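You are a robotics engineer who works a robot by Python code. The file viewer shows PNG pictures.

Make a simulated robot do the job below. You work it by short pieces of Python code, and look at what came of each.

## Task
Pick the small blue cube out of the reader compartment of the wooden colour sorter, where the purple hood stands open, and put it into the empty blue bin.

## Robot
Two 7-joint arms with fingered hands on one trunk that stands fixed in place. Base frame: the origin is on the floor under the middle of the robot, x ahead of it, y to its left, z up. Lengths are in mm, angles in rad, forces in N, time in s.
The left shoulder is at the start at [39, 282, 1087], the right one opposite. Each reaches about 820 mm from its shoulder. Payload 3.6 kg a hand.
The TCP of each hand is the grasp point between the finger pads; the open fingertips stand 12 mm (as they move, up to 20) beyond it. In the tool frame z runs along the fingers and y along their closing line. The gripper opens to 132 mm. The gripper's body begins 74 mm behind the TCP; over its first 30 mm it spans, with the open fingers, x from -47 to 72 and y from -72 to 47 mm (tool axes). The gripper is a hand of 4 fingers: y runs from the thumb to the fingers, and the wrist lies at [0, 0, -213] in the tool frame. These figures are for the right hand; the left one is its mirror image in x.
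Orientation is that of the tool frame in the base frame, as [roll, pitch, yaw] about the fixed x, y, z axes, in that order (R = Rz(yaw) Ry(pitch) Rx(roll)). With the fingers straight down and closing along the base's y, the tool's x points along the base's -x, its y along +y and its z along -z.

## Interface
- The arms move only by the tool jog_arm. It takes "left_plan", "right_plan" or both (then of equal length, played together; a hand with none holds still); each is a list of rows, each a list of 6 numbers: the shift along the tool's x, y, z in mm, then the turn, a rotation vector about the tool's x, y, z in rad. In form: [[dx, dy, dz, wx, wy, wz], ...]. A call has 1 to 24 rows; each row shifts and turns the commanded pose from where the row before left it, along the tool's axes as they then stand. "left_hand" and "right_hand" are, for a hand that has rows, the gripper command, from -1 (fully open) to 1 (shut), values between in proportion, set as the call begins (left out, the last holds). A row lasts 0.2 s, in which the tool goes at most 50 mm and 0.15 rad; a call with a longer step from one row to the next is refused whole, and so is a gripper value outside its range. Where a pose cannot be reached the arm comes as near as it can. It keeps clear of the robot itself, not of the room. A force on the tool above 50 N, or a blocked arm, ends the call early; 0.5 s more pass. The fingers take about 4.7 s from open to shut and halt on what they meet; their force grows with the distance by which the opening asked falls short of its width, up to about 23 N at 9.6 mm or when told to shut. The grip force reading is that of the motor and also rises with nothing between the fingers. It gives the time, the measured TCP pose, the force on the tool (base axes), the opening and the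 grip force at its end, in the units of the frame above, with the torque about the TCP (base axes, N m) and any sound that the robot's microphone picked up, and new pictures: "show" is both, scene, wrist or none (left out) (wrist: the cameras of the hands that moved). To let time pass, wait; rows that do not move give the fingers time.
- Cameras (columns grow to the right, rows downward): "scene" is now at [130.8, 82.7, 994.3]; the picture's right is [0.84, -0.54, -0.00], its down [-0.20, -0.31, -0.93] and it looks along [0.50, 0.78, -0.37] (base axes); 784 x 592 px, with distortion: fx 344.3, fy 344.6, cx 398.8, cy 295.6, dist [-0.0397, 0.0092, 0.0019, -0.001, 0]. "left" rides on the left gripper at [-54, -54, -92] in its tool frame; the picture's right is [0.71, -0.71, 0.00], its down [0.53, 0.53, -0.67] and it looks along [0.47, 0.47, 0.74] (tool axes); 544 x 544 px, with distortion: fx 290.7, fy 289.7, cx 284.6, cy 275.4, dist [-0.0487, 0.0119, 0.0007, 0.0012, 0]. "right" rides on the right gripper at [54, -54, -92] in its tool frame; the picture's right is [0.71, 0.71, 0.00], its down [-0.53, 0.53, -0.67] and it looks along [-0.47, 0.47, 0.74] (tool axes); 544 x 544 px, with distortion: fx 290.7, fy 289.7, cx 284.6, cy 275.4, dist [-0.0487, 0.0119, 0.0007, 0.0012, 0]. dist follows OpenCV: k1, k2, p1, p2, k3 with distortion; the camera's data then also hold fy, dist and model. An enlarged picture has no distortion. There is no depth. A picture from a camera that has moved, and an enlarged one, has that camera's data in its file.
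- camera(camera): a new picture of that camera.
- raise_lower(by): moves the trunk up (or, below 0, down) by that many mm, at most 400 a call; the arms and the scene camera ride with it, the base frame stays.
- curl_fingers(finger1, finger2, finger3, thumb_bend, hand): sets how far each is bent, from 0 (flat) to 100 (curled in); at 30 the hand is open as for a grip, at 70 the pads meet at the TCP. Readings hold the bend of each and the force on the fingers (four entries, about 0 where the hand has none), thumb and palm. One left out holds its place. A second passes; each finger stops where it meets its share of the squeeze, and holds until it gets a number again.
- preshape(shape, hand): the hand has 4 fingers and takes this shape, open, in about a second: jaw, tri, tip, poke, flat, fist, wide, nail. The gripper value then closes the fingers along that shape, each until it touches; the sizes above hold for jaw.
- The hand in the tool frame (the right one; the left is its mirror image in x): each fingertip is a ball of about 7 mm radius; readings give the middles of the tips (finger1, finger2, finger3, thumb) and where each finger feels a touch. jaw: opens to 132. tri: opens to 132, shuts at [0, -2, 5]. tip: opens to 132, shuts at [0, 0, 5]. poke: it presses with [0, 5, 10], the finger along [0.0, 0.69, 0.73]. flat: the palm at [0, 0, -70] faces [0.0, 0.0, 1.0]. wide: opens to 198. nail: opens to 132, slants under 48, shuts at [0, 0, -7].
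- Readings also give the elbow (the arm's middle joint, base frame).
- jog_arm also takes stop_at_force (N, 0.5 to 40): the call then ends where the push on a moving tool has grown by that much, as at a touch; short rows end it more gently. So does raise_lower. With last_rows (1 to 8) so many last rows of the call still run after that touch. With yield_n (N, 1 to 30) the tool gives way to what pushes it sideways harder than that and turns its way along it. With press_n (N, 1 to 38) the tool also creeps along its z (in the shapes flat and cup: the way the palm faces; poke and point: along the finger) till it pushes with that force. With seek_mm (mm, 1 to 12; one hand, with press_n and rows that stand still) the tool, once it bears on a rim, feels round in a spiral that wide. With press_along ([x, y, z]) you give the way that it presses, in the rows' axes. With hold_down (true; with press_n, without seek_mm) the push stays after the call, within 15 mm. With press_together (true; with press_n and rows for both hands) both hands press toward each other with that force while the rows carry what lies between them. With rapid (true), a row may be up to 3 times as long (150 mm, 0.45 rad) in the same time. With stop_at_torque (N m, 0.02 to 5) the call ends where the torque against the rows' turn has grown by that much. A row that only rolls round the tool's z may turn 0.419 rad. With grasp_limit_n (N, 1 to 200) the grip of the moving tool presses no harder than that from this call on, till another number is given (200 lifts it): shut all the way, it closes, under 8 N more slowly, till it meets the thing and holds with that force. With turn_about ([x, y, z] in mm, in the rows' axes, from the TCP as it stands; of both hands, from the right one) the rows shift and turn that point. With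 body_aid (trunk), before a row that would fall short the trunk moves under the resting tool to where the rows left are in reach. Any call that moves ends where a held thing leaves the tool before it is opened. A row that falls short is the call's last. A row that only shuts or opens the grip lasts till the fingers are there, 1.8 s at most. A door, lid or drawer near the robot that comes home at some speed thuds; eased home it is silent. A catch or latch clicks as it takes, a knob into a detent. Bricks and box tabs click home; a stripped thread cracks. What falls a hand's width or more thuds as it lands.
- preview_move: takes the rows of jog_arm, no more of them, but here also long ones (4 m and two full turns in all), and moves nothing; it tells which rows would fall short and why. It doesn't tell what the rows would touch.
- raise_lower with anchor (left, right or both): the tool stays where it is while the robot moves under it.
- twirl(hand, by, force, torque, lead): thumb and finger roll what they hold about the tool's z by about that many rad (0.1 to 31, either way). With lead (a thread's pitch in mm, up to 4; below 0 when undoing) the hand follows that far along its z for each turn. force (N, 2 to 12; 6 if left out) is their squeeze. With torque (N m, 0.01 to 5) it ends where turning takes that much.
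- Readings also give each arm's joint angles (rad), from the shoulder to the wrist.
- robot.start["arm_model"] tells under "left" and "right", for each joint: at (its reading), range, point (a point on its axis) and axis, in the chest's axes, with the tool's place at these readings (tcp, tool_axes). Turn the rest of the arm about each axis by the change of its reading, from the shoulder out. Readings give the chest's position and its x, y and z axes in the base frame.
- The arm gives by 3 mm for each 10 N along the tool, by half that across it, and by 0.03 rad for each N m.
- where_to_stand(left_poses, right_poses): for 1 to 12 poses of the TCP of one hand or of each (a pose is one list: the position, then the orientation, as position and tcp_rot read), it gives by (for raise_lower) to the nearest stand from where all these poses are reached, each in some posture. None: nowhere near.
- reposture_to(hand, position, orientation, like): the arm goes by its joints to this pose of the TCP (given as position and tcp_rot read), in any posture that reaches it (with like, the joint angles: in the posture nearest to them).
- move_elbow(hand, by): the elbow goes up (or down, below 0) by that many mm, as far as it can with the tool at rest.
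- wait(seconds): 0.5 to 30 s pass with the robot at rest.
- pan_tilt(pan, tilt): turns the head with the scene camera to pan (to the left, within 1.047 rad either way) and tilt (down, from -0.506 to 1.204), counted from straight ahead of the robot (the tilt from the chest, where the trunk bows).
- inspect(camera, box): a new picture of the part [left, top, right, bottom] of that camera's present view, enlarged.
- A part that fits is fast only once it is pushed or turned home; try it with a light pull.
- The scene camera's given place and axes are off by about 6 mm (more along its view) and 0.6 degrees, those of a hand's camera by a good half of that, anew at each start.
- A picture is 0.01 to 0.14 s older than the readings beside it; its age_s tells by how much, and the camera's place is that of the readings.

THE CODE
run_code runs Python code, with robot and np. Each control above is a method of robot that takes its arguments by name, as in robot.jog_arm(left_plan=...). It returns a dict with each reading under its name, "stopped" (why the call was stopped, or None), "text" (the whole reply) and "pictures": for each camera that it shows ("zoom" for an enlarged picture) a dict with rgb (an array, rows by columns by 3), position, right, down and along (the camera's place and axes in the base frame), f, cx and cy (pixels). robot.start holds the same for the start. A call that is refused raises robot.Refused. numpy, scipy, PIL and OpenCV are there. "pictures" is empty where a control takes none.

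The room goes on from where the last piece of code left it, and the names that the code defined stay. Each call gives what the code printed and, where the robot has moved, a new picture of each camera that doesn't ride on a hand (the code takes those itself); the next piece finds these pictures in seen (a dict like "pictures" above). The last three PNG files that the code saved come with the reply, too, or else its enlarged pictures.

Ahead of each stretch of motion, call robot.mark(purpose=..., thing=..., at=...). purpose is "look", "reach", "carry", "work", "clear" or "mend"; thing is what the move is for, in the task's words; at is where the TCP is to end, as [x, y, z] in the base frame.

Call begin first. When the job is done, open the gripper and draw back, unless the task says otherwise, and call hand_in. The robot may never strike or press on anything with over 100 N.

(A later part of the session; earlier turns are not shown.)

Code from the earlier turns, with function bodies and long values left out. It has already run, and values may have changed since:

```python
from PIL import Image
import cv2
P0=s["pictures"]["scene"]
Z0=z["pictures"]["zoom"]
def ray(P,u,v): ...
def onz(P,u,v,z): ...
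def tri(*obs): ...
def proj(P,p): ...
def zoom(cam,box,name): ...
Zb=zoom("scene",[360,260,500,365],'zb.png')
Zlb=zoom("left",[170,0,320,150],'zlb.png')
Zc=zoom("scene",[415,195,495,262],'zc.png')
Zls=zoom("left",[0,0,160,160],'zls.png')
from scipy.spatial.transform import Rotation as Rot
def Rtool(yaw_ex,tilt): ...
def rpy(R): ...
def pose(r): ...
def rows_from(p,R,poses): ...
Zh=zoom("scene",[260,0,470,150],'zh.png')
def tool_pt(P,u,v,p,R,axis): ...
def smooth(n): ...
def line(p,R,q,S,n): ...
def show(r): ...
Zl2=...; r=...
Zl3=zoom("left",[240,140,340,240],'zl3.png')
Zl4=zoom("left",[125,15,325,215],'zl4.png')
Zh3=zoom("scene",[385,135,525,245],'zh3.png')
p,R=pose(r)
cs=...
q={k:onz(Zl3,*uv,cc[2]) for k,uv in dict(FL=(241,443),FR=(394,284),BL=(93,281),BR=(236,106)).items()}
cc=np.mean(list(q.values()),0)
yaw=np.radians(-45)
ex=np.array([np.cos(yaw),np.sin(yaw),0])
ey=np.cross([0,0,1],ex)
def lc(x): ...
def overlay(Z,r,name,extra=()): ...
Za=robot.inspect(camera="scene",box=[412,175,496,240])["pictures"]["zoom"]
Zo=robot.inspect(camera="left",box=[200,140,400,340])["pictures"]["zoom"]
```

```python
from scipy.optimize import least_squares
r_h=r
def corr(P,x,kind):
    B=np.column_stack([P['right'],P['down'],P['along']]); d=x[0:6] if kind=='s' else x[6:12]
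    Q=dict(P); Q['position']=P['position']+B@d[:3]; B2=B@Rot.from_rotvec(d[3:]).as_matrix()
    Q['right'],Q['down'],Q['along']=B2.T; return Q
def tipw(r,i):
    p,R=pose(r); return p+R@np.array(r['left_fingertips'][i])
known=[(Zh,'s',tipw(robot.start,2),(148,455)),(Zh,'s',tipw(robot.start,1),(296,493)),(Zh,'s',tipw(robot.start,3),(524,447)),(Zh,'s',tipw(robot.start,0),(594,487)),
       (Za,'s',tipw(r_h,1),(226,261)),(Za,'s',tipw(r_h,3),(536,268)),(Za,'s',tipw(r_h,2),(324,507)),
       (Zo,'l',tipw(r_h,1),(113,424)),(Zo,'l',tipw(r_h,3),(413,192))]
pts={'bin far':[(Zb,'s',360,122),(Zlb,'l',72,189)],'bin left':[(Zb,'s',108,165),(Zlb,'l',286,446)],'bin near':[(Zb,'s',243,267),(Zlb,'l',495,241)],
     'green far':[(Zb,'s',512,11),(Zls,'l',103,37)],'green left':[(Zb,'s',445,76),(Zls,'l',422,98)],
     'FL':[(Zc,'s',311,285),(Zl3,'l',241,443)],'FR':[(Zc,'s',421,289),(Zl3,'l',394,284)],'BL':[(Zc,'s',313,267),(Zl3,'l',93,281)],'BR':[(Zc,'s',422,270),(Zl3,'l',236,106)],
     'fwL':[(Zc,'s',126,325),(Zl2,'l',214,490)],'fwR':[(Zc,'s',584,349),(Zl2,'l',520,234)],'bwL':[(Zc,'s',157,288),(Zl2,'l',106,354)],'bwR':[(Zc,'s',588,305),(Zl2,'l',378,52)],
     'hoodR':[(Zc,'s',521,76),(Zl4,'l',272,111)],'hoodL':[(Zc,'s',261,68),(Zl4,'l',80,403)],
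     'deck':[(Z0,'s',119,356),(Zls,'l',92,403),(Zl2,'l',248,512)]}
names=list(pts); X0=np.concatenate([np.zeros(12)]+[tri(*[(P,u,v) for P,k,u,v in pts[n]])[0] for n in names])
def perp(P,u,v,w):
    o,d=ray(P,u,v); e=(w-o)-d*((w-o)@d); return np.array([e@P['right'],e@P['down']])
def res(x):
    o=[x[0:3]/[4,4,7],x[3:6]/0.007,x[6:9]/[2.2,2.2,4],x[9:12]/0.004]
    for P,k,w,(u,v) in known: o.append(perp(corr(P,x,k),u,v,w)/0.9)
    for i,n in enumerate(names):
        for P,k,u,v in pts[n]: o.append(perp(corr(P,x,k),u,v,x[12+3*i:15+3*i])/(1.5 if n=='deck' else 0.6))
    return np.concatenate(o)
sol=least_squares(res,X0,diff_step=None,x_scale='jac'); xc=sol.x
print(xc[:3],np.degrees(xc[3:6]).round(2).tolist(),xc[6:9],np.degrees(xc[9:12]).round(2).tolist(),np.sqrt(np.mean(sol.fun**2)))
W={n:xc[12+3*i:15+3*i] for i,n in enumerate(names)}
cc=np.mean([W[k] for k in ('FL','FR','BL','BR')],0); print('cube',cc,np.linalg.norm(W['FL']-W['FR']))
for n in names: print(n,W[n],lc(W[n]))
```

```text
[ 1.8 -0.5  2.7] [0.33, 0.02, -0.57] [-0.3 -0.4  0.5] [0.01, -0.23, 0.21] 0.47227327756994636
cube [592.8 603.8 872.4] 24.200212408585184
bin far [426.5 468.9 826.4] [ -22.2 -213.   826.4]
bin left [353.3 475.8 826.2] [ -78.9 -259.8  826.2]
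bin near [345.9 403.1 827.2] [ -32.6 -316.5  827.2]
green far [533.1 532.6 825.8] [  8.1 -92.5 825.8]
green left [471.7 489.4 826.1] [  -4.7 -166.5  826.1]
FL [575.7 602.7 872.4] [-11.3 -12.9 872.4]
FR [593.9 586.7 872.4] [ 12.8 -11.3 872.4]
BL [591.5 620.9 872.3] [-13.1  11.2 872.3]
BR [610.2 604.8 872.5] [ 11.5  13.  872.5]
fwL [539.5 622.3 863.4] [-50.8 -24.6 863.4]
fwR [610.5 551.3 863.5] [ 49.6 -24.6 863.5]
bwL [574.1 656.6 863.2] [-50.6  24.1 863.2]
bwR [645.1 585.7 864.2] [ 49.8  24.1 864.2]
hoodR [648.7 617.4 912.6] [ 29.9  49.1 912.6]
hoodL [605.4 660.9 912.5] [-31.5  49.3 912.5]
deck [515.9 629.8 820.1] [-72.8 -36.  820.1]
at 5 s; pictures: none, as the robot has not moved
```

```python
def seg(a,b,step=1.5):
    a=np.array(a,float);b=np.array(b,float);n=max(2,int(np.linalg.norm(b-a)/step)+1); return np.linspace(a,b,n)
def quad(a,b,c,d,step=1.5):
    n=max(2,int(max(np.linalg.norm(np.subtract(d,a)),np.linalg.norm(np.subtract(c,b)))/step)+1)
    return np.vstack([seg(u,v,step) for u,v in zip(np.linspace(a,d,n),np.linspace(b,c,n))])
def Lw(x,y,z): return np.array([*(cc+x*ex+y*ey)[:2],z])
ZbC=corr(Zb,xc,'s'); Zl4C=corr(Zl4,xc,'l')
gF,gL=W['green far'],W['green left']; dv=gF-gL; nv=np.array([dv[1],-dv[0],0]); gc=[gL,gF,gF+nv,gL+nv]
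print('green check',[onz(ZbC,u,v,826) for u,v in [(742,35),(703,106)]],gc[2:])
print('hood back',[lc(onz(Zl4C,228,43,zz)) for zz in (903,907)],[lc(onz(Zl4C,54,340,zz)) for zz in (903,907)],'knob',[lc(onz(Zl4C,131,178,zz)) for zz in (885,895,900)])
print('cheek',lc(onz(Zl4C,320,195,911)),lc(onz(Zl4C,126,458,911)))
dn=np.array([0,0,-70.])
obs={'green':np.vstack([quad(gc[i],gc[(i+1)%4],gc[(i+1)%4]+dn,gc[i]+dn) for i in range(4)]),
 'fwall':np.vstack([quad(Lw(-51,y,863.5),Lw(50,y,863.5),Lw(50,y,820),Lw(-51,y,820)) for y in (-23,-26)]),
 'bwall':quad(Lw(-51,22.6,863.5),Lw(50,22.6,863.5),Lw(50,22.6,820),Lw(-51,22.6,820)),
 'floor':quad(Lw(-50,-23,848.3),Lw(50,-23,848.3),Lw(50,23,848.3),Lw(-50,23,848.3)),
 'deck':np.vstack([quad(Lw(-73,-40,820),Lw(150,-40,820),Lw(150,0,820),Lw(-73,0,820),3),quad(Lw(-73,-37,820),Lw(150,-37,820),Lw(150,-37,755),Lw(-73,-37,755),3)]),
 'hood':np.vstack([quad(Lw(-31,48,912.6),Lw(31,48,912.6),Lw(31,67,907),Lw(-31,67,907)),quad(Lw(-31,67,907),Lw(31,67,907),Lw(31,50,860),Lw(-31,50,860)),seg(Lw(0,65,903),Lw(0,82,897))]+
                  [quad(Lw(s,34,912),Lw(s,48,912.6),Lw(s,50,860),Lw(s,18,872)) for s in (-31,-28,28,31)])}
from scipy.spatial import cKDTree
trees={k:cKDTree(v) for k,v in obs.items()}
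def hand_pts(op):
    t=op/2+6.5; k=(49.3-op)/25.
    pin=[(35,-74,9),(53-4*k,-34.5+1.5*k,8.5),(42.5-9*k,-7.5,8.5),(t,4.5,7.5)]
    spl=[(35,-74,9),(65,-45.5,9),(84,-24.5,8.5),(96,-9.4,7.8)]
    out=[]
    for ch,ax in ((pin,1),(spl,0)):
        c=np.vstack([seg(ch[i],ch[i+1],3) for i in range(3)])
        for s in (1,-1):
            q=np.zeros((len(c),4)); q[:,ax]=s*c[:,0]; q[:,2]=c[:,1]; q[:,3]=c[:,2]; out.append(q)
    out.append(np.array([[0,0,-110,48],[-54,-54,-100,24]]))
    return np.vstack(out)
def clear(p,R,op,trees=trees):
    H=hand_pts(op); w=p+H[:,:3]@R.T
    return {k:round(float((t.query(w)[0]-H[:,3]).min()),1) for k,t in trees.items()}
for th in (20,25,30,35,40,43,46,50):
  for yw in (-41.3,-45):
    Rg=Rtool(np.radians(yw),np.radians(th)); g=Lw(0,0,863)-4.5*Rg[:,2]
    print(th,yw,clear(g,Rg,46))
```

```text
green check [array([576.4, 474.9, 826. ]), array([515.7, 432.2, 826. ])] [array([576.3, 471.3, 825.8]), array([515. , 428. , 826.1])]
hood back [array([ 29.2,  68.1, 903. ]), array([ 29.9,  65. , 907. ])] [array([-33.7,  67.8, 903. ]), array([-31. ,  64.7, 907. ])] knob [array([ -5.8,  85.4, 885. ]), array([ -1.9,  77.3, 895. ]), array([  0.1,  73.3, 900. ])]
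cheek [ 27.4  36.3 911. ] [-32.5  36.7 911. ]
20 -41.3 {'green': 9.7, 'fwall': 10.9, 'bwall': 13.2, 'floor': 7.2, 'deck': 35.5, 'hood': 2.9}
20 -45 {'green': 11.2, 'fwall': 13.2, 'bwall': 15.1, 'floor': 7.2, 'deck': 35.5, 'hood': 3.0}
25 -41.3 {'green': 1.7, 'fwall': 10.0, 'bwall': 13.2, 'floor': 7.2, 'deck': 35.5, 'hood': 6.4}
25 -45 {'green': 4.4, 'fwall': 12.2, 'bwall': 15.1, 'floor': 7.2, 'deck': 35.5, 'hood': 6.4}
30 -41.3 {'green': -4.1, 'fwall': 8.9, 'bwall': 13.2, 'floor': 7.2, 'deck': 35.5, 'hood': 10.3}
30 -45 {'green': 0.8, 'fwall': 11.2, 'bwall': 15.1, 'floor': 7.2, 'deck': 35.5, 'hood': 10.4}
35 -41.3 {'green': -1.2, 'fwall': 7.9, 'bwall': 13.2, 'floor': 7.2, 'deck': 35.5, 'hood': 11.0}
35 -45 {'green': 2.2, 'fwall': 10.1, 'bwall': 15.1, 'floor': 7.2, 'deck': 35.5, 'hood': 12.7}
40 -41.3 {'green': 2.0, 'fwall': 6.8, 'bwall': 13.2, 'floor': 7.2, 'deck': 34.4, 'hood': 11.0}
40 -45 {'green': 4.4, 'fwall': 8.8, 'bwall': 15.1, 'floor': 7.2, 'deck': 34.6, 'hood': 12.7}
43 -41.3 {'green': 3.4, 'fwall': 6.0, 'bwall': 13.2, 'floor': 7.2, 'deck': 32.2, 'hood': 11.0}
43 -45 {'green': 5.5, 'fwall': 8.0, 'bwall': 15.1, 'floor': 7.2, 'deck': 32.4, 'hood': 12.7}
46 -41.3 {'green': 5.0, 'fwall': 5.2, 'bwall': 13.2, 'floor': 7.2, 'deck': 30.1, 'hood': 11.0}
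46 -45 {'green': 6.9, 'fwall': 7.2, 'bwall': 15.1, 'floor': 7.2, 'deck': 30.3, 'hood': 12.7}
50 -41.3 {'green': 6.9, 'fwall': 4.2, 'bwall': 13.2, 'floor': 7.2, 'deck': 27.4, 'hood': 11.0}
50 -45 {'green': 8.4, 'fwall': 5.9, 'bwall': 15.1, 'floor': 7.2, 'deck': 27.6, 'hood': 12.7}
at 5 s; pictures: none, as the robot has not moved
```

```python
Rg=Rtool(np.radians(-44.5),np.radians(23)); g=Lw(0,-0.5,864.3)-4.5*Rg[:,2]
print(g,clear(g,Rg,49),clear(g,Rg,24))
p,R=pose(r)
pre=g+(p-g)/np.linalg.norm(p-g)*13
path=line(p,R,pre,Rg,7)
print([min(clear(a_,b_,49).values()) for a_,b_ in path])
plan=rows_from(p,R,path)
pv=robot.preview_move(left_plan=plan+rows_from(pre,Rg,[(g,Rg)]))['text']; print(pv)
if 'every row' in pv:
    robot.mark(purpose="reach",thing="small blue cube",at=[float(v) for v in g])
    r=robot.jog_arm(left_plan=plan); show(r); print('want',pre,np.round(rpy(Rg),3).tolist())
    Za=corr(robot.inspect(camera="scene",box=[395,185,515,285])["pictures"]["zoom"],xc,'s'); overlay(Za,r,'oa.png',[W[k] for k in ('FL','FR','BL','BR','green far')])
    Zo=corr(robot.inspect(camera="left",box=[190,150,410,370])["pictures"]["zoom"],xc,'l'); overlay(Zo,r,'ob.png',[W[k] for k in ('FL','FR','BL','BR')])
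    L3=robot.camera(camera="left")["pictures"]["left"]; Image.fromarray(L3['rgb']).save('l3.png')
```

```text
[591.2 602.2 868.4] {'green': 7.6, 'fwall': 12.5, 'bwall': 15.4, 'floor': 8.5, 'deck': 36.8, 'hood': 5.9} {'green': 7.6, 'fwall': 12.6, 'bwall': 15.5, 'floor': 8.5, 'deck': 36.8, 'hood': 5.9}
[47.9, 41.2, 32.3, 23.2, 16.4, 13.1, 12.5]
left hand would fall short: row 2, 3, 4, 5, 6, 8 (row 2: joint 1, 2 at its end (1 is at the shoulder); short by 8.0 mm and 0.017 rad; another posture of the arm reaches the last pose; with body_aid the robot looks for a place from which the rows are in reach)
left fingertips at the last pose, as now bent (base frame): [[651.0, 665.0, 916.0], [571.0, 628.0, 865.0], [528.0, 539.0, 840.0], [617.0, 584.0, 865.0]]
at 5 s; pictures: scene
```

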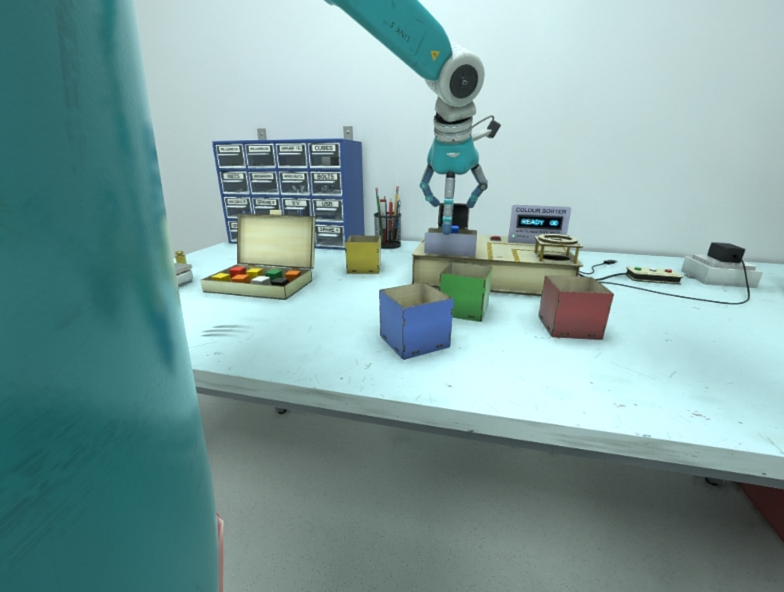

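```python
AM=robot.start['arm_model']['left']; q0=np.array(AM['at']); lim=np.array(AM['range'])
def fk(q,r):
    Rm=np.eye(3); t=np.zeros(3); ps=[]
    for i in range(7):
        pt=np.array(AM['point'][i]); ax=np.array(AM['axis'][i]); ax=ax/np.linalg.norm(ax)
        ps.append(Rm@pt+t)
        Ri=Rot.from_rotvec(ax*(q[i]-q0[i])).as_matrix(); t=t+Rm@(pt-Ri@pt); Rm=Rm@Ri
    C=np.array(r['chest axes']).T; c=np.array(r['chest position'])
    return c+C@(Rm@np.array(AM['tcp'])+t), C@Rm@np.array(AM['tool_axes']).T, [c+C@x for x in ps]
qn=np.array(r['left_joint angles']); pf,Rf,ps=fk(qn,r); print(pf,np.round(rpy(Rf),3).tolist(),ps[3],r['left_position'],r['left_elbow'])
def ik(pt,Rt,qs,ez=None,bound=False):
    def f(q):
        a_,b_,ps=fk(q,r); o=[a_-pt,200*Rot.from_matrix(b_.T@Rt).as_rotvec(),0.05*(q-qs)]
        if ez is not None: o.append([0.3*(ps[3][2]-ez)])
        return np.concatenate(o)
    s=least_squares(f,np.clip(qs,lim[:,0]+1e-4,lim[:,1]-1e-4) if bound else qs,bounds=(lim[:,0],lim[:,1]) if bound else (-np.inf,np.inf)); return s.x,np.linalg.norm(s.fun[:6])
np.set_printoptions(precision=2,suppress=True)
for nm,(pt,Rt) in {'now':(pf,Rf),'grip':(g,Rg)}.items():
    q=qn.copy(); print(nm)
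    for ez in range(1220 if nm=='now' else 1190,980,-20):
        q,e=ik(pt,Rt,q,ez); print(ez,q,round(e,1),fk(q,r)[2][3].round(0))
```

```text
[569.1 579.9 927.2] [-3.14, 0.521, -2.367] [ 225.1  479.2 1217.9] [568.7, 579.4, 925.3] [221.8, 480.9, 1220.2]
now
1220 [-1.14  2.57  0.67  1.19 -1.25  0.78 -0.53] 0.0 [ 226.  477. 1220.]
1200 [-1.29  2.49  0.96  1.19 -1.44  0.89 -0.5 ] 0.0 [ 218.  496. 1200.]
1180 [-1.45  2.45  1.24  1.18 -1.6   0.99 -0.49] 0.0 [ 212.  508. 1180.]
1160 [-1.63  2.43  1.52  1.18 -1.73  1.08 -0.5 ] 0.0 [ 208.  517. 1160.]
1140 [-1.79  2.44  1.79  1.18 -1.86  1.16 -0.52] 0.0 [ 205.  522. 1140.]
1120 [-1.94  2.47  2.04  1.18 -1.97  1.24 -0.55] 0.0 [ 204.  524. 1120.]
1100 [-2.06  2.51  2.26  1.19 -2.08  1.32 -0.59] 0.0 [ 204.  524. 1100.]
1080 [-2.16  2.56  2.46  1.19 -2.19  1.39 -0.63] 0.0 [ 206.  521. 1080.]
1060 [-2.23  2.63  2.64  1.2  -2.31  1.45 -0.69] 0.0 [ 208.  515. 1060.]
1040 [-2.29  2.71  2.81  1.2  -2.43  1.52 -0.75] 0.0 [ 213.  506. 1040.]
1020 [-2.32  2.8   2.97  1.2  -2.57  1.58 -0.83] 0.0 [ 219.  493. 1020.]
1000 [-2.33  2.91  3.15  1.2  -2.73  1.63 -0.94] 0.0 [ 228.  473. 1000.]
grip
1190 [-1.33  2.9   0.17  0.77 -0.18  0.71 -1.13] 4.4 [ 287.  417. 1169.]
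1170 [-1.36  2.9   0.18  0.73 -0.18  0.75 -1.14] 1.8 [ 288.  418. 1162.]
1150 [-1.38  3.05 -0.23  0.69  0.41  0.79 -1.37] 0.0 [ 303.  389. 1150.]
1130 [-1.45  3.18 -0.63  0.69  0.93  0.88 -1.53] 0.0 [ 313.  366. 1130.]
1110 [-1.53  3.25 -0.91  0.68  1.27  0.98 -1.59] 0.0 [ 317.  355. 1110.]
1090 [-1.61  3.3  -1.18  0.68  1.55  1.08 -1.61] 0.0 [ 317.  351. 1090.]
1070 [-1.71  3.32 -1.44  0.68  1.82  1.17 -1.6 ] 0.0 [ 315.  352. 1070.]
1050 [-1.81  3.32 -1.73  0.68  2.11  1.27 -1.55] 0.0 [ 310.  359. 1050.]
1030 [-1.93  3.28 -2.08  0.68  2.46  1.37 -1.47] 0.0 [ 300.  374. 1030.]
1010 [-2.1   3.14 -2.65  0.71  3.03  1.46 -1.27] 0.9 [ 279.  411. 1013.]
990 [-2.12  3.16 -2.64  0.76  3.03  1.47 -1.27] 3.7 [ 276.  410. 1006.]
at 5 s; pictures: none, as the robot has not moved
```

```python
p,R=pose(r)
for th in (23,30,40,46,50):
    Rt=Rtool(np.radians(-44.5),np.radians(th)); gt=Lw(0,-0.5,864.3)-4.5*Rt[:,2]
    print(th,'1 row:',robot.preview_move(left_plan=rows_from(p,R,[(gt,Rt)]))['text'].splitlines()[0])
    print(th,'12 rows:',robot.preview_move(left_plan=rows_from(p,R,line(p,R,gt,Rt,12)))['text'].splitlines()[0])
    print('   ',robot.where_to_stand(left_poses=[list(gt)+rpy(Rt)]), ik(gt,Rt,qn,bound=True))
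print(robot.preview_move(left_plan=plan))
qa=np.array([1.7,0.9,-1.5,1.19,-1.6,1.0,-0.5])
for nm,(pt,Rt) in {'now':(pf,Rf),'grip':(g,Rg)}.items():
    q=qa.copy(); print(nm)
    for ez in range(1180,940,-30):
        q,e=ik(pt,Rt,q,ez); print(ez,q,round(e,1),fk(q,r)[2][3].round(0))
print(r['text'])
```

```text
23 1 row: left hand would fall short: row 1 (row 1: joint 1, 2 at its end (1 is at the shoulder); short by 63.0 mm and 0.122 rad; another posture of the arm reaches the last pose; with body_aid the robot looks for a place from which the rows are in reach)
23 12 rows: left hand would fall short: row 3, 4, 5, 6, 7, 8, 9, 10 (row 3: joint 1, 2 at its end (1 is at the shoulder); short by 8.0 mm and 0.017 rad; another posture of the arm reaches the last pose; with body_aid the robot looks for a place from which the rows are in reach)
    {'stopped': None, 'text': 'by: -100.0', 'by': -100.0, 'pictures': {}} (array([-1.15,  2.57,  0.5 ,  1.23, -1.04,  0.56, -0.64]), np.float64(49.12856391221302))
30 1 row: left hand would fall short: row 1 (row 1: joint 1, 2 at its end (1 is at the shoulder); short by 61.0 mm and 0.035 rad; another posture of the arm reaches the last pose; with body_aid the robot looks for a place from which the rows are in reach)
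30 12 rows: left hand would fall short: row 3, 4, 5, 6, 7, 8, 9, 10, 12 (row 3: joint 1, 2 at its end (1 is at the shoulder); short by 7.0 mm and 0.0 rad; another posture of the arm reaches the last pose; with body_aid the robot looks for a place from which the rows are in reach)
    {'stopped': None, 'text': 'by: -100.0', 'by': -100.0, 'pictures': {}} (array([-1.15,  2.57,  0.51,  1.28, -1.28,  0.51, -0.42]), np.float64(40.934299861586574))
40 1 row: left hand would fall short: row 1 (row 1: joint 1, 2 at its end (1 is at the shoulder); short by 59.0 mm and 0.157 rad; another posture of the arm reaches the last pose; with body_aid the robot looks for a place from which the rows are in reach)
40 12 rows: left hand would fall short: row 3, 5, 6, 7, 8, 9, 11 (row 3: joint 1, 2 at its end (1 is at the shoulder); short by 6.0 mm and 0.017 rad; another posture of the arm reaches the last pose; with body_aid the robot looks for a place from which the rows are in reach)
    {'stopped': None, 'text': 'by: -100.0', 'by': -100.0, 'pictures': {}} (array([-1.15,  2.57,  0.5 ,  1.37, -1.73,  0.47,  0.01]), np.float64(34.24437916945459))
46 1 row: left hand would fall short: row 1 (row 1: joint 1, 2 at its end (1 is at the shoulder); short by 55.0 mm and 0.227 rad; another posture of the arm reaches the last pose; with body_aid the robot looks for a place from which the rows are in reach)
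46 12 rows: left hand would fall short: row 3, 5, 6, 7, 8, 9, 11 (row 3: joint 1, 2 at its end (1 is at the shoulder); short by 4.0 mm and 0.017 rad; another posture of the arm reaches the last pose; with body_aid the robot looks for a place from which the rows are in reach)
    {'stopped': None, 'text': 'by: -200.0', 'by': -200.0, 'pictures': {}} (array([-1.15,  2.57,  0.49,  1.43, -2.02,  0.5 ,  0.28]), np.float64(33.59125231453078))
50 1 row: left hand would fall short: row 1 (row 1: joint 1, 2 at its end (1 is at the shoulder); short by 54.0 mm and 0.279 rad; another posture of the arm reaches the last pose; with body_aid the robot looks for a place from which the rows are in reach)
50 12 rows: left hand would fall short: row 4, 6, 7, 8, 9, 11 (row 4: joint 1, 2 at its end (1 is at the shoulder); short by 8.0 mm and 0.035 rad; another posture of the arm reaches the last pose; with body_aid the robot looks for a place from which the rows are in reach)
    {'stopped': None, 'text': 'by: -200.0', 'by': -200.0, 'pictures': {}} (array([-1.15,  2.57,  0.48,  1.46, -2.19,  0.53,  0.44]), np.float64(34.62623967373649))
{'stopped': None, 'text': 'left hand would fall short: row 2, 3, 4, 5, 6 (row 2: joint 1, 2 at its end (1 is at the shoulder); short by 8.0 mm and 0.017 rad; another posture of the arm reaches the last pose; with body_aid the robot looks for a place from which the rows are in reach)\nleft fingertips at the last pose, as now bent (base frame): [[647.0, 661.0, 927.0], [567.0, 623.0, 876.0], [524.0, 534.0, 851.0], [612.0, 579.0, 876.0]]', 'left hand would fall short': 'row 2, 3, 4, 5, 6 (row 2: joint 1, 2 at its end (1 is at the shoulder); short by 8.0 mm and 0.017 rad; another posture of the arm reaches the last pose; with body_aid the robot looks for a place from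 which the rows are in reach)', 'left fingertips at the last pose, as now bent (base frame)': [[647.0, 661.0, 927.0], [567.0, 623.0, 876.0], [524.0, 534.0, 851.0], [612.0, 579.0, 876.0]], 'pictures': {}}
now
1180 [ 1.62  1.44 -1.77  1.41 -1.74  1.05 -0.39] 0.0 [ 213.  536. 1180.]
1150 [ 1.38  1.45 -1.41  1.41 -1.84  1.17 -0.42] 0.0 [ 209.  545. 1150.]
1120 [ 1.17  1.41 -1.08  1.4  -1.95  1.28 -0.46] 0.0 [ 207.  550. 1120.]
1090 [ 1.    1.35 -0.8   1.39 -2.06  1.38 -0.52] 0.0 [ 208.  550. 1090.]
1060 [ 0.89  1.26 -0.56  1.39 -2.18  1.48 -0.58] 0.0 [ 211.  546. 1060.]
1030 [ 0.81  1.15 -0.35  1.38 -2.32  1.58 -0.66] 0.0 [ 217.  537. 1030.]
1000 [ 0.77  1.03 -0.16  1.38 -2.48  1.68 -0.76] 0.0 [ 227.  521. 1000.]
970 [ 0.76  0.88  0.05  1.38 -2.69  1.76 -0.9 ] 0.0 [241. 494. 970.]
grip
1180 [ 1.74  1.18 -2.31  1.03 -1.14  0.8  -0.7 ] 0.0 [ 273.  487. 1180.]
1150 [ 1.54  1.26 -1.87  1.04 -1.45  0.96 -0.64] 0.0 [ 258.  510. 1150.]
1120 [ 1.34  1.27 -1.47  1.04 -1.66  1.09 -0.64] 0.0 [ 250.  521. 1120.]
1090 [ 1.16  1.24 -1.12  1.04 -1.85  1.22 -0.67] 0.0 [ 245.  525. 1090.]
1060 [ 1.02  1.17 -0.8   1.03 -2.04  1.33 -0.71] 0.0 [ 244.  523. 1060.]
1030 [ 0.92  1.08 -0.5   1.03 -2.24  1.44 -0.78] 0.0 [ 247.  515. 1030.]
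1000 [ 0.87  0.95 -0.21  1.02 -2.48  1.55 -0.89] 0.0 [ 254.  497. 1000.]
970 [ 0.86  0.76  0.15  1.02 -2.83  1.64 -1.07] 0.0 [271. 463. 970.]
clock: 5.0
left_position: [568.7, 579.4, 925.3]
left_tcp_rot: [-3.138, 0.522, -2.367]
left_contact_force: [-0.2, -0.1, 0.4]
left_ft_torque: [0.0, 0.02, 0.0]
left_width: 49.3
left_finger_force: 0.0
left_shape: tip
left_bend: [6.0, 55.0, 6.0, 55.0]
left_finger forces: [0.1, 0.0, 0.0, 0.0, 0.0, 0.0]
left_fingertips: [[-96.1, 0.0, -9.1], [-0.2, 30.9, 4.8], [95.7, 0.0, -9.7], [0.1, -31.4, 3.9]]
left_joint angles: [-1.159, 2.557, 0.7, 1.192, -1.272, 0.789, -0.525]
left_elbow: [221.8, 480.9, 1220.2]
right_position: [416.8, 36.7, 1034.2]
right_tcp_rot: [-3.142, -0.003, -3.139]
right_contact_force: [-0.5, 0.0, -0.2]
right_ft_torque: [0.01, 0.0, 0.0]
right_width: 132.0
right_finger_force: 0.1
right_shape: jaw
right_bend: [30.0, 30.0, 30.0, 30.0]
right_finger forces: [0.0, 0.0, 0.0, 0.1, 0.0, 0.1]
right_fingertips: [[71.9, 0.3, 4.8], [0.7, 71.8, 4.8], [-71.9, -0.1, 4.5], [0.2, -72.8, 5.2]]
right_joint angles: [1.682, 0.236, -0.831, 1.377, 1.517, -2.005, -0.105]
right_elbow: [360.2, -220.1, 1131.4]
left joints allow a turn about the tool's z of: [2.443, -3.491]
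trunk travel left (down, up): [-363.0, 313.0]
chest position: [13.7, -0.0, 1086.9]
chest axes: [[0.9984, 0.0003, -0.0558], [-0.0003, 1.0, -0.0001], [0.0558, 0.0001, 0.9984]]
head pan, tilt: [1.0, 0.38]
at 5 s; pictures: scene
```

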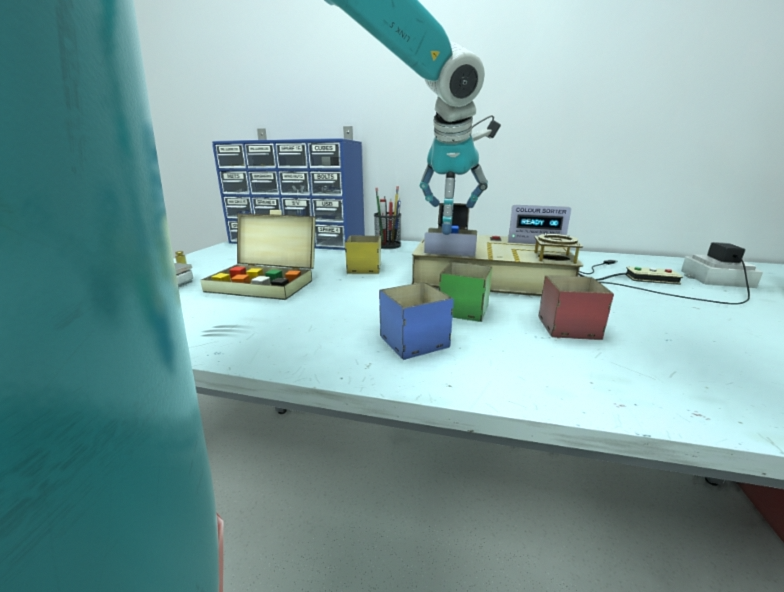

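```python
np.set_printoptions(precision=2,suppress=True)
for back in (70,100):
  ht=g-back*Rg[:,2]
  for ez in (1230,1200,1160,1120,1080):
    qt,e=ik(ht,Rg,np.array([1.4,1.3,-1.5,1.2,-1.7,1.1,-0.5]),ez)
    tr=[fk(qn+(qt-qn)*s,r) for s in np.linspace(0,1,41)]
    Pp=np.array([t[0] for t in tr]); dl=cKDTree(seg(Pp[0],Pp[-1])).query(Pp)[0]
    print(back,ez,qt,'dev',dl.max().round(0),'mid',Pp[20].round(0),lc(Pp[20]).round(0),'zmin',Pp[:,2].min().round(0),'clear',min(min(clear(t[0],t[1],49).values()) for t in tr))
P0C=corr(P0,xc,'s')
for n,uv in {'pen holder':(389,247),'cabinet R front':(344,249),'cabinet L front':(230,243),'yellow':(363,272),'box R front':(286,298),'box R back':(313,281)}.items(): print(n,onz(P0C,*uv,755).round(0),lc(onz(P0C,*uv,755)).round(0))
```

```text
70 1230 [ 1.98  1.27 -2.4   1.23 -1.2   0.88 -0.62] dev 335.0 mid [358. 813. 916.] [-314.  -18.  916.] zmin 821.0 clear -3.4
70 1200 [ 1.78  1.36 -2.02  1.24 -1.43  1.03 -0.57] dev 331.0 mid [362. 821. 964.] [-317.   -9.  964.] zmin 861.0 clear 2.6
70 1160 [ 1.49  1.39 -1.52  1.24 -1.65  1.21 -0.56] dev 322.0 mid [ 372.  819. 1001.] [-308.   -4. 1001.] zmin 893.0 clear 27.6
70 1120 [ 1.22  1.35 -1.07  1.23 -1.84  1.36 -0.59] dev 315.0 mid [ 379.  813. 1018.] [-299.   -3. 1018.] zmin 907.0 clear 37.3
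70 1080 [ 1.03  1.25 -0.69  1.23 -2.04  1.51 -0.65] dev 314.0 mid [ 381.  813. 1025.] [-298.   -2. 1025.] zmin 912.0 clear 37.0
100 1230 [ 1.97  1.36 -2.23  1.29 -1.34  1.02 -0.56] dev 321.0 mid [366. 809. 955.] [-305.  -16.  955.] zmin 866.0 clear 6.2
100 1200 [ 1.76  1.42 -1.86  1.3  -1.52  1.15 -0.54] dev 315.0 mid [370. 810. 992.] [-303.  -11.  992.] zmin 898.0 clear 33.6
100 1160 [ 1.45  1.42 -1.37  1.3  -1.7   1.32 -0.55] dev 303.0 mid [ 380.  804. 1019.] [-292.   -9. 1019.] zmin 923.0 clear 52.5
100 1120 [ 1.19  1.36 -0.93  1.29 -1.88  1.47 -0.58] dev 296.0 mid [ 386.  799. 1030.] [-284.   -9. 1030.] zmin 927.0 clear 52.5
100 1080 [ 1.01  1.25 -0.58  1.28 -2.08  1.62 -0.65] dev 298.0 mid [ 385.  800. 1034.] [-286.   -9. 1034.] zmin 927.0 clear 52.5
pen holder [645. 936. 755.] [-198.  272.  755.]
cabinet R front [522. 981. 755.] [-317.  216.  755.]
cabinet L front [ 255. 1234.  755.] [-685.  207.  755.]
yellow [470. 759. 755.] [-196.   22.  755.]
box R front [276. 691. 755.] [-286. -162.  755.]
box R back [351. 757. 755.] [-279.  -62.  755.]
at 5 s; pictures: none, as the robot has not moved
```

```python
r_now=r
def ik2(pt,Rt,qs,rr,margin=0.0):
    lo=lim[:,0]+margin; hi=lim[:,1]-margin
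    def f(q):
        a_,b_,ps=fk(q,rr); return np.concatenate([a_-pt,2000*Rot.from_matrix(b_.T@Rt).as_rotvec(),0.05*(q-qs)])
    s=least_squares(f,np.clip(qs,lo+1e-4,hi-1e-4),bounds=(lo,hi)); return s.x,np.linalg.norm(s.fun[:6])
for bow in (0,0.0003):
  for th in (23,35,46,50):
    Rt=Rtool(np.radians(-44.5),np.radians(th)); gt=Lw(0,-0.5,864.3)-4.5*Rt[:,2]; o=[]
    for dz in (0,-50,-100,-150,-200):
        rr={'chest position':np.array(r['chest position'])+[0,0,dz],'chest axes':Rot.from_euler('y',0.0558-bow*dz).as_matrix().T}
        o.append(round(ik2(gt,Rt,qn,rr)[1]))
    print(bow,th,o)
for th in (46,48,50,54):
  for yw in (-43,-45,-47):
   for dy in (0,2):
    Rt=Rtool(np.radians(yw),np.radians(th)); gt=Lw(0,dy,864.5)-4.5*Rt[:,2]; print(th,yw,dy,clear(gt,Rt,44))
```

```text
0 23 [59, 41, 28, 23, 26]
0 35 [42, 19, 2, 0, 0]
0 46 [38, 10, 0, 0, 0]
0 50 [39, 9, 0, 0, 0]
0.0003 23 [59, 38, 24, 17, 20]
0.0003 35 [42, 16, 0, 0, 0]
0.0003 46 [38, 6, 0, 0, 0]
0.0003 50 [39, 6, 0, 0, 0]
46 -43 0 {'green': 5.7, 'fwall': 7.2, 'bwall': 14.1, 'floor': 8.7, 'deck': 30.1, 'hood': 11.1}
46 -43 2 {'green': 7.6, 'fwall': 8.6, 'bwall': 12.1, 'floor': 8.7, 'deck': 28.1, 'hood': 9.3}
46 -45 0 {'green': 6.9, 'fwall': 8.2, 'bwall': 15.1, 'floor': 8.7, 'deck': 30.2, 'hood': 12.0}
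46 -45 2 {'green': 8.7, 'fwall': 9.6, 'bwall': 13.1, 'floor': 8.7, 'deck': 28.2, 'hood': 10.2}
46 -47 0 {'green': 8.6, 'fwall': 7.2, 'bwall': 14.1, 'floor': 8.7, 'deck': 30.1, 'hood': 11.1}
46 -47 2 {'green': 10.2, 'fwall': 8.6, 'bwall': 12.1, 'floor': 8.7, 'deck': 28.1, 'hood': 9.3}
48 -43 0 {'green': 6.7, 'fwall': 6.7, 'bwall': 14.1, 'floor': 8.7, 'deck': 28.7, 'hood': 11.1}
48 -43 2 {'green': 8.5, 'fwall': 8.0, 'bwall': 12.1, 'floor': 8.7, 'deck': 26.7, 'hood': 9.3}
48 -45 0 {'green': 7.8, 'fwall': 7.7, 'bwall': 15.1, 'floor': 8.7, 'deck': 28.8, 'hood': 12.0}
48 -45 2 {'green': 9.5, 'fwall': 9.0, 'bwall': 13.1, 'floor': 8.7, 'deck': 26.8, 'hood': 10.2}
48 -47 0 {'green': 9.3, 'fwall': 6.7, 'bwall': 14.1, 'floor': 8.7, 'deck': 28.7, 'hood': 11.1}
48 -47 2 {'green': 11.0, 'fwall': 8.0, 'bwall': 12.1, 'floor': 8.7, 'deck': 26.7, 'hood': 9.3}
50 -43 0 {'green': 7.5, 'fwall': 6.2, 'bwall': 14.1, 'floor': 8.7, 'deck': 27.4, 'hood': 11.1}
50 -43 2 {'green': 9.4, 'fwall': 7.4, 'bwall': 12.1, 'floor': 8.7, 'deck': 25.4, 'hood': 9.3}
50 -45 0 {'green': 8.6, 'fwall': 7.1, 'bwall': 15.1, 'floor': 8.7, 'deck': 27.5, 'hood': 12.0}
50 -45 2 {'green': 10.3, 'fwall': 8.3, 'bwall': 13.1, 'floor': 8.7, 'deck': 25.5, 'hood': 10.2}
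50 -47 0 {'green': 10.0, 'fwall': 6.2, 'bwall': 14.1, 'floor': 8.7, 'deck': 27.4, 'hood': 11.1}
50 -47 2 {'green': 11.7, 'fwall': 7.4, 'bwall': 12.1, 'floor': 8.7, 'deck': 25.4, 'hood': 9.3}
54 -43 0 {'green': 8.9, 'fwall': 5.0, 'bwall': 14.1, 'floor': 8.7, 'deck': 22.8, 'hood': 11.1}
54 -43 2 {'green': 10.8, 'fwall': 6.1, 'bwall': 12.1, 'floor': 8.7, 'deck': 20.8, 'hood': 9.3}
54 -45 0 {'green': 9.8, 'fwall': 5.8, 'bwall': 15.1, 'floor': 8.7, 'deck': 22.9, 'hood': 12.0}
54 -45 2 {'green': 11.6, 'fwall': 7.1, 'bwall': 13.1, 'floor': 8.7, 'deck': 20.9, 'hood': 10.2}
54 -47 0 {'green': 11.2, 'fwall': 5.0, 'bwall': 14.1, 'floor': 8.7, 'deck': 22.9, 'hood': 11.1}
54 -47 2 {'green': 12.9, 'fwall': 6.1, 'bwall': 12.1, 'floor': 8.7, 'deck': 20.9, 'hood': 9.3}
at 5 s; pictures: none, as the robot has not moved
```

```python
Rg=Rtool(np.radians(-44.5),np.radians(47)); g=Lw(0,1.5,864.3)-4.5*Rg[:,2]
print('table edge',onz(P0C,200,372,755),onz(P0C,780,457,755))
robot.mark(purpose="reach",thing="small blue cube",at=[float(v) for v in g])
r=robot.raise_lower(by=-150,anchor="left"); print(r['text'])
L4=robot.camera(camera="left")["pictures"]["left"]; Image.fromarray(L4['rgb']).save('l4.png')
```

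```text
table edge [120.53 506.26 755.  ] [542.79  86.7  755.  ]
clock: 8.6
left_position: [568.6, 579.2, 925.8]
left_tcp_rot: [-3.138, 0.522, -2.367]
left_contact_force: [-0.4, -0.3, 0.1]
left_ft_torque: [-0.01, -0.01, -0.03]
left_width: 49.3
left_finger_force: 0.0
left_shape: tip
left_bend: [6.0, 55.0, 6.0, 55.0]
left_finger forces: [0.0, 0.0, 0.1, 0.0, 0.0, 0.0]
left_fingertips: [[-96.1, 0.0, -9.1], [-0.2, 30.9, 4.8], [95.7, 0.0, -9.7], [0.1, -31.4, 3.9]]
left_joint angles: [-0.686, 2.398, 0.742, 1.194, -1.295, 1.173, -0.67]
left_elbow: [201.9, 494.1, 1108.0]
right_position: [416.3, 36.7, 884.3]
right_tcp_rot: [-3.142, -0.003, -3.139]
right_contact_force: [-0.1, -0.3, -0.1]
right_ft_torque: [0.0, 0.02, -0.01]
right_width: 132.0
right_finger_force: 0.1
right_shape: jaw
right_bend: [30.0, 30.0, 30.0, 30.0]
right_finger forces: [0.1, 0.1, 0.0, 0.0, 0.0, 0.1]
right_fingertips: [[71.9, 0.3, 4.8], [0.7, 71.8, 4.8], [-71.9, -0.1, 4.5], [0.2, -72.8, 5.2]]
right_joint angles: [1.792, 0.283, -0.834, 1.485, 1.567, -2.012, 0.002]
right_elbow: [388.9, -225.6, 975.7]
trunk travel left (down, up): [-213.0, 463.0]
chest position: [37.5, -0.1, 938.0]
chest axes: [[0.9847, 0.0001, -0.174], [-0.0001, 1.0, -0.0001], [0.174, 0.0001, 0.9847]]
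head pan, tilt: [0.902, 0.38]
at 9 s; pictures: scene, l4.png
```

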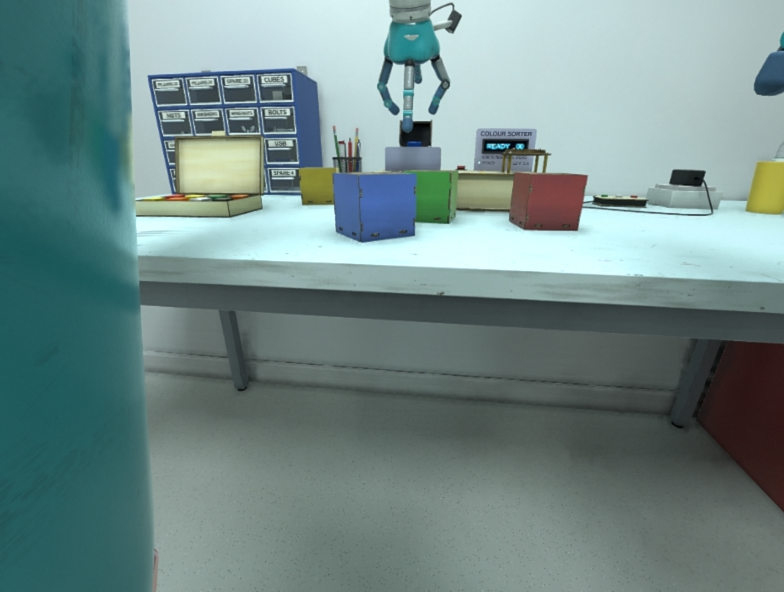

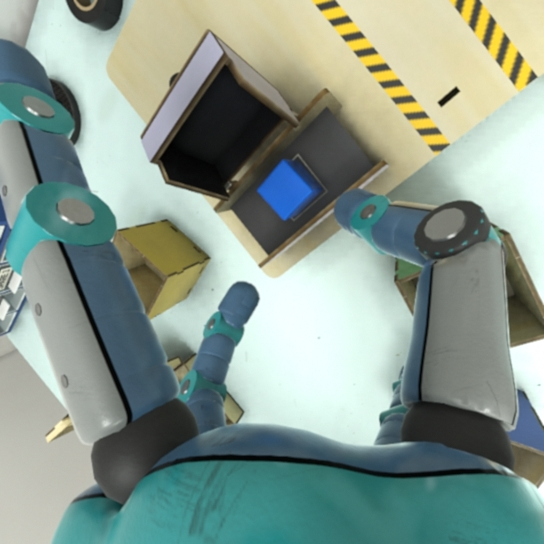

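```python
p,R=pose(r); qn=np.array(r['left_joint angles']); print(fk(qn,r)[0],p)
for th in (23,25,35,44,47):
    Rt=Rtool(np.radians(-44.5),np.radians(th)); gt=Lw(0,0,864.3)-4.5*Rt[:,2]
    print(th,robot.preview_move(left_plan=rows_from(p,R,line(p,R,gt,Rt,12)))['text'].splitlines()[0])
    print('   ',[(m,round(ik2(gt,Rt,qn,r,m)[1],1)) for m in (0,0.03,0.06,0.1,0.2)],ik2(gt,Rt,qn,r)[0])
```

```text
[568.25 579.46 929.31] [568.6 579.2 925.8]
23 every row is in reach
    [(0, np.float64(0.0)), (0.03, np.float64(0.0)), (0.06, np.float64(0.0)), (0.1, np.float64(7.0)), (0.2, np.float64(31.5))] [-1.01  2.53  0.83  0.86 -1.08  1.15 -0.87]
25 every row is in reach
    [(0, np.float64(0.0)), (0.03, np.float64(0.0)), (0.06, np.float64(0.0)), (0.1, np.float64(1.4)), (0.2, np.float64(26.3))] [-0.97  2.51  0.81  0.93 -1.12  1.11 -0.82]
35 every row is in reach
    [(0, np.float64(0.0)), (0.03, np.float64(0.0)), (0.06, np.float64(0.0)), (0.1, np.float64(0.0)), (0.2, np.float64(3.6))] [-0.84  2.43  0.7   1.21 -1.38  0.95 -0.55]
44 every row is in reach
    [(0, np.float64(0.0)), (0.03, np.float64(0.0)), (0.06, np.float64(0.0)), (0.1, np.float64(0.0)), (0.2, np.float64(0.0))] [-0.78  2.38  0.66  1.39 -1.69  0.88 -0.27]
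47 every row is in reach
    [(0, np.float64(0.0)), (0.03, np.float64(0.0)), (0.06, np.float64(0.0)), (0.1, np.float64(0.0)), (0.2, np.float64(0.0))] [-0.78  2.36  0.67  1.44 -1.8   0.88 -0.18]
at 9 s; pictures: scene
```

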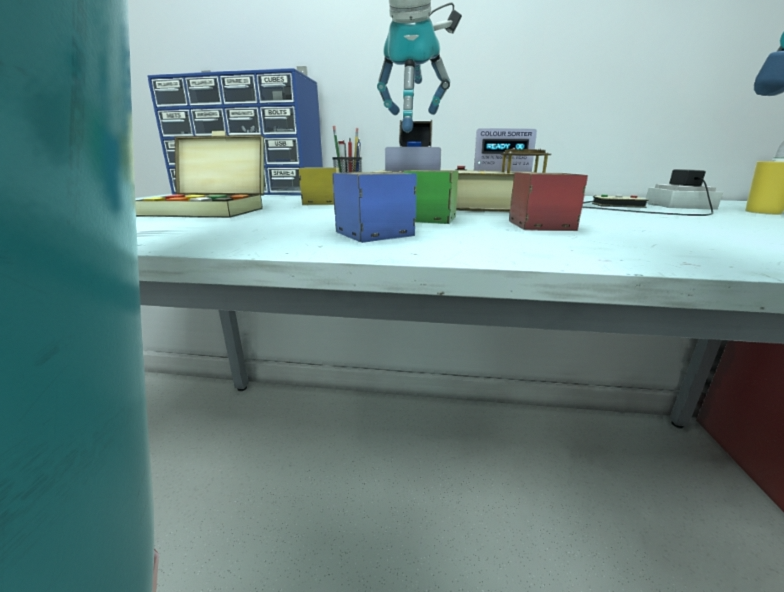

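```python
Rg=Rtool(np.radians(-44.5),np.radians(23.5)); g=Lw(0,-0.3,864.3)-4.5*Rg[:,2]
print(g,clear(g,Rg,49))
pre=g+(p-g)/np.linalg.norm(p-g)*12
path=line(p,R,pre,Rg,8)
plan=rows_from(p,R,path)
pv=robot.preview_move(left_plan=plan+rows_from(pre,Rg,line(pre,Rg,g,Rg,3)))['text']; print(pv)
if 'every row' in pv:
    robot.mark(purpose="reach",thing="small blue cube",at=[float(v) for v in g])
    r=robot.jog_arm(left_plan=plan); show(r); print('want',pre,np.round(rpy(Rg),3).tolist())
    Za=corr(robot.inspect(camera="scene",box=[355,95,475,185])["pictures"]["zoom"],xc,'s'); overlay(Za,r,'oa.png',[W[k] for k in ('FL','FR','fwL','fwR','hoodL','hoodR','green far')])
    Zo=corr(robot.inspect(camera="left",box=[190,150,410,370])["pictures"]["zoom"],xc,'l'); overlay(Zo,r,'ob.png',[W[k] for k in ('FL','FR','BL','BR')])
    L3=robot.camera(camera="left")["pictures"]["left"]; Image.fromarray(L3['rgb']).save('l3.png')
```

```text
[591.33 602.3  868.43] {'green': 6.9, 'fwall': 12.6, 'bwall': 15.2, 'floor': 8.5, 'deck': 36.8, 'hood': 6.3}
every row is in reach
left fingertips at the last pose, as now bent (base frame): [[650.0, 664.0, 915.0], [571.0, 627.0, 864.0], [528.0, 538.0, 838.0], [616.0, 583.0, 864.0]]
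stopped None
clock 10.5
left_position [587.5, 599.7, 880.0]
left_tcp_rot [-3.14, 0.415, -2.339]
left_contact_force [-0.5, 0.5, 0.1]
left_ft_torque [0.02, 0.01, 0.0]
left_width 49.3
left_finger_force 0.0
left_finger forces [0.1, 0.0, 0.0, 0.1, 0.0, 0.1]
left_fingertips [[-96.1, 0.0, -9.1], [-0.2, 30.9, 4.8], [95.7, 0.0, -9.7], [0.1, -31.4, 3.9]]
left_joint angles [-0.932, 2.512, 0.785, 0.913, -1.087, 1.155, -0.84]
left_elbow [244.2, 479.2, 1080.0]
chest position [37.6, -0.1, 938.0]
want [587.19 598.09 878.87] [3.142, 0.41, -2.347]
oa.png 399 127 3.21
oa.png 271 293 3.49
oa.png 352 382 4.0
oa.png 489 290 3.53
ob.png -483 -185 10.58
ob.png 125 366 5.17
ob.png 546 557 4.54
ob.png 386 167 6.64
at 10 s; pictures: scene, oa.png, ob.png, l3.png
```

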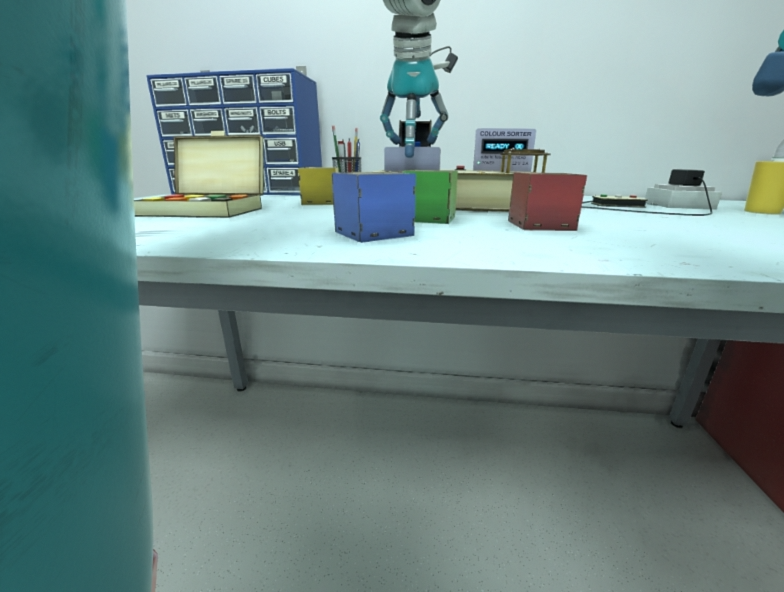

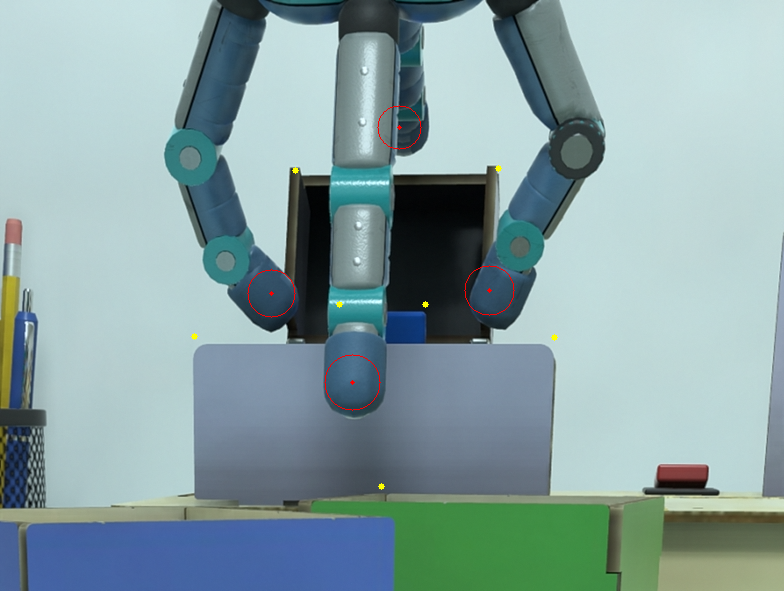

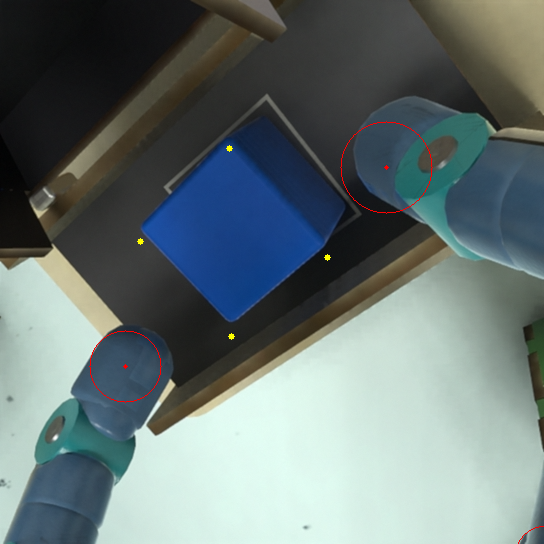

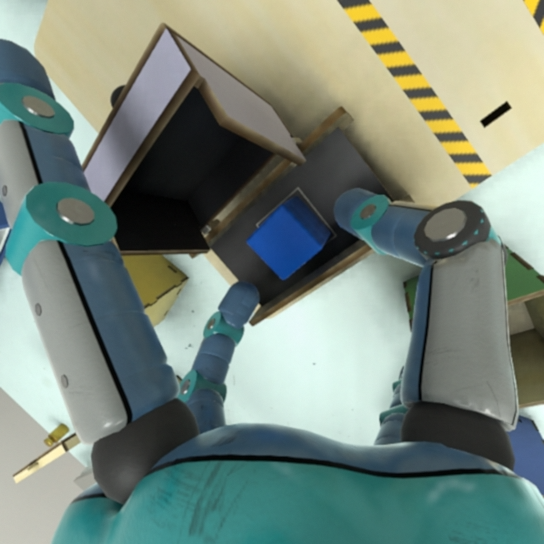

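```python
Zl3C=corr(Zl3,xc,'l')
A={'FL':((241,443),(231,324)),'FR':((394,284),(327,246)),'BL':((93,281),(139,231)),'BR':((236,106),(230,137))}
T={k:tri((Zl3C,*a_),(Zo,*b_)) for k,(a_,b_) in A.items()}
for k,v in T.items(): print(k,lc(v[0]),v[1])
for zz in (868,870,872.4):
    q={k:onz(Zo,*b_,zz) for k,(a_,b_) in A.items()}; q2={k:onz(Zl3C,*a_,zz) for k,(a_,b_) in A.items()}
    sz=lambda q: np.mean([np.linalg.norm(q[a_]-q[b_]) for a_,b_ in (('FL','FR'),('BL','BR'),('FL','BL'),('FR','BR'))]).round(2)
    print(zz,lc(np.mean(list(q.values()),0)),sz(q),lc(np.mean(list(q2.values()),0)),sz(q2))
L3C=corr(L3,xc,'l')
for n,a_,b_ in (('back R',(228,43),(164,23)),('front R',(272,111),(191,68)),('knob',(131,178),(112,94)),('cheek R',(320,195),(217,118))):
    x,e=tri((Zl4C,*a_),(L3C,*b_)); print(n,lc(x),e)
Zt=zoom("left",[0,0,260,260],'zt.png')
```

```text
FL [-13.8  -12.13 865.43] [0.2, 0.2]
FR [ 11.59 -10.61 866.39] [0.4, 0.4]
BL [-15.71  12.93 865.7 ] [0.1, 0.1]
BR [  9.77  14.91 865.  ] [0.5, 0.5]
868 [ -0.65   1.28 868.  ] 25.03 [ -1.52   0.9  868.  ] 24.86
870 [  0.28   1.39 870.  ] 24.6 [ -0.86   0.49 870.  ] 24.55
872.4 [  1.39   1.52 872.4 ] 24.09 [ -0.08   0.   872.4 ] 24.19
back R [ 26.87  78.16 890.32] [0.1, 0.1]
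front R [ 27.24  58.4  899.17] [0.1, 0.1]
knob [ -4.56  82.99 888.45] [0.3, 0.3]
cheek R [ 24.72  42.98 900.42] [0.7, 0.7]
zt.png (544, 544, 3)
at 10 s; pictures: zt.png
```

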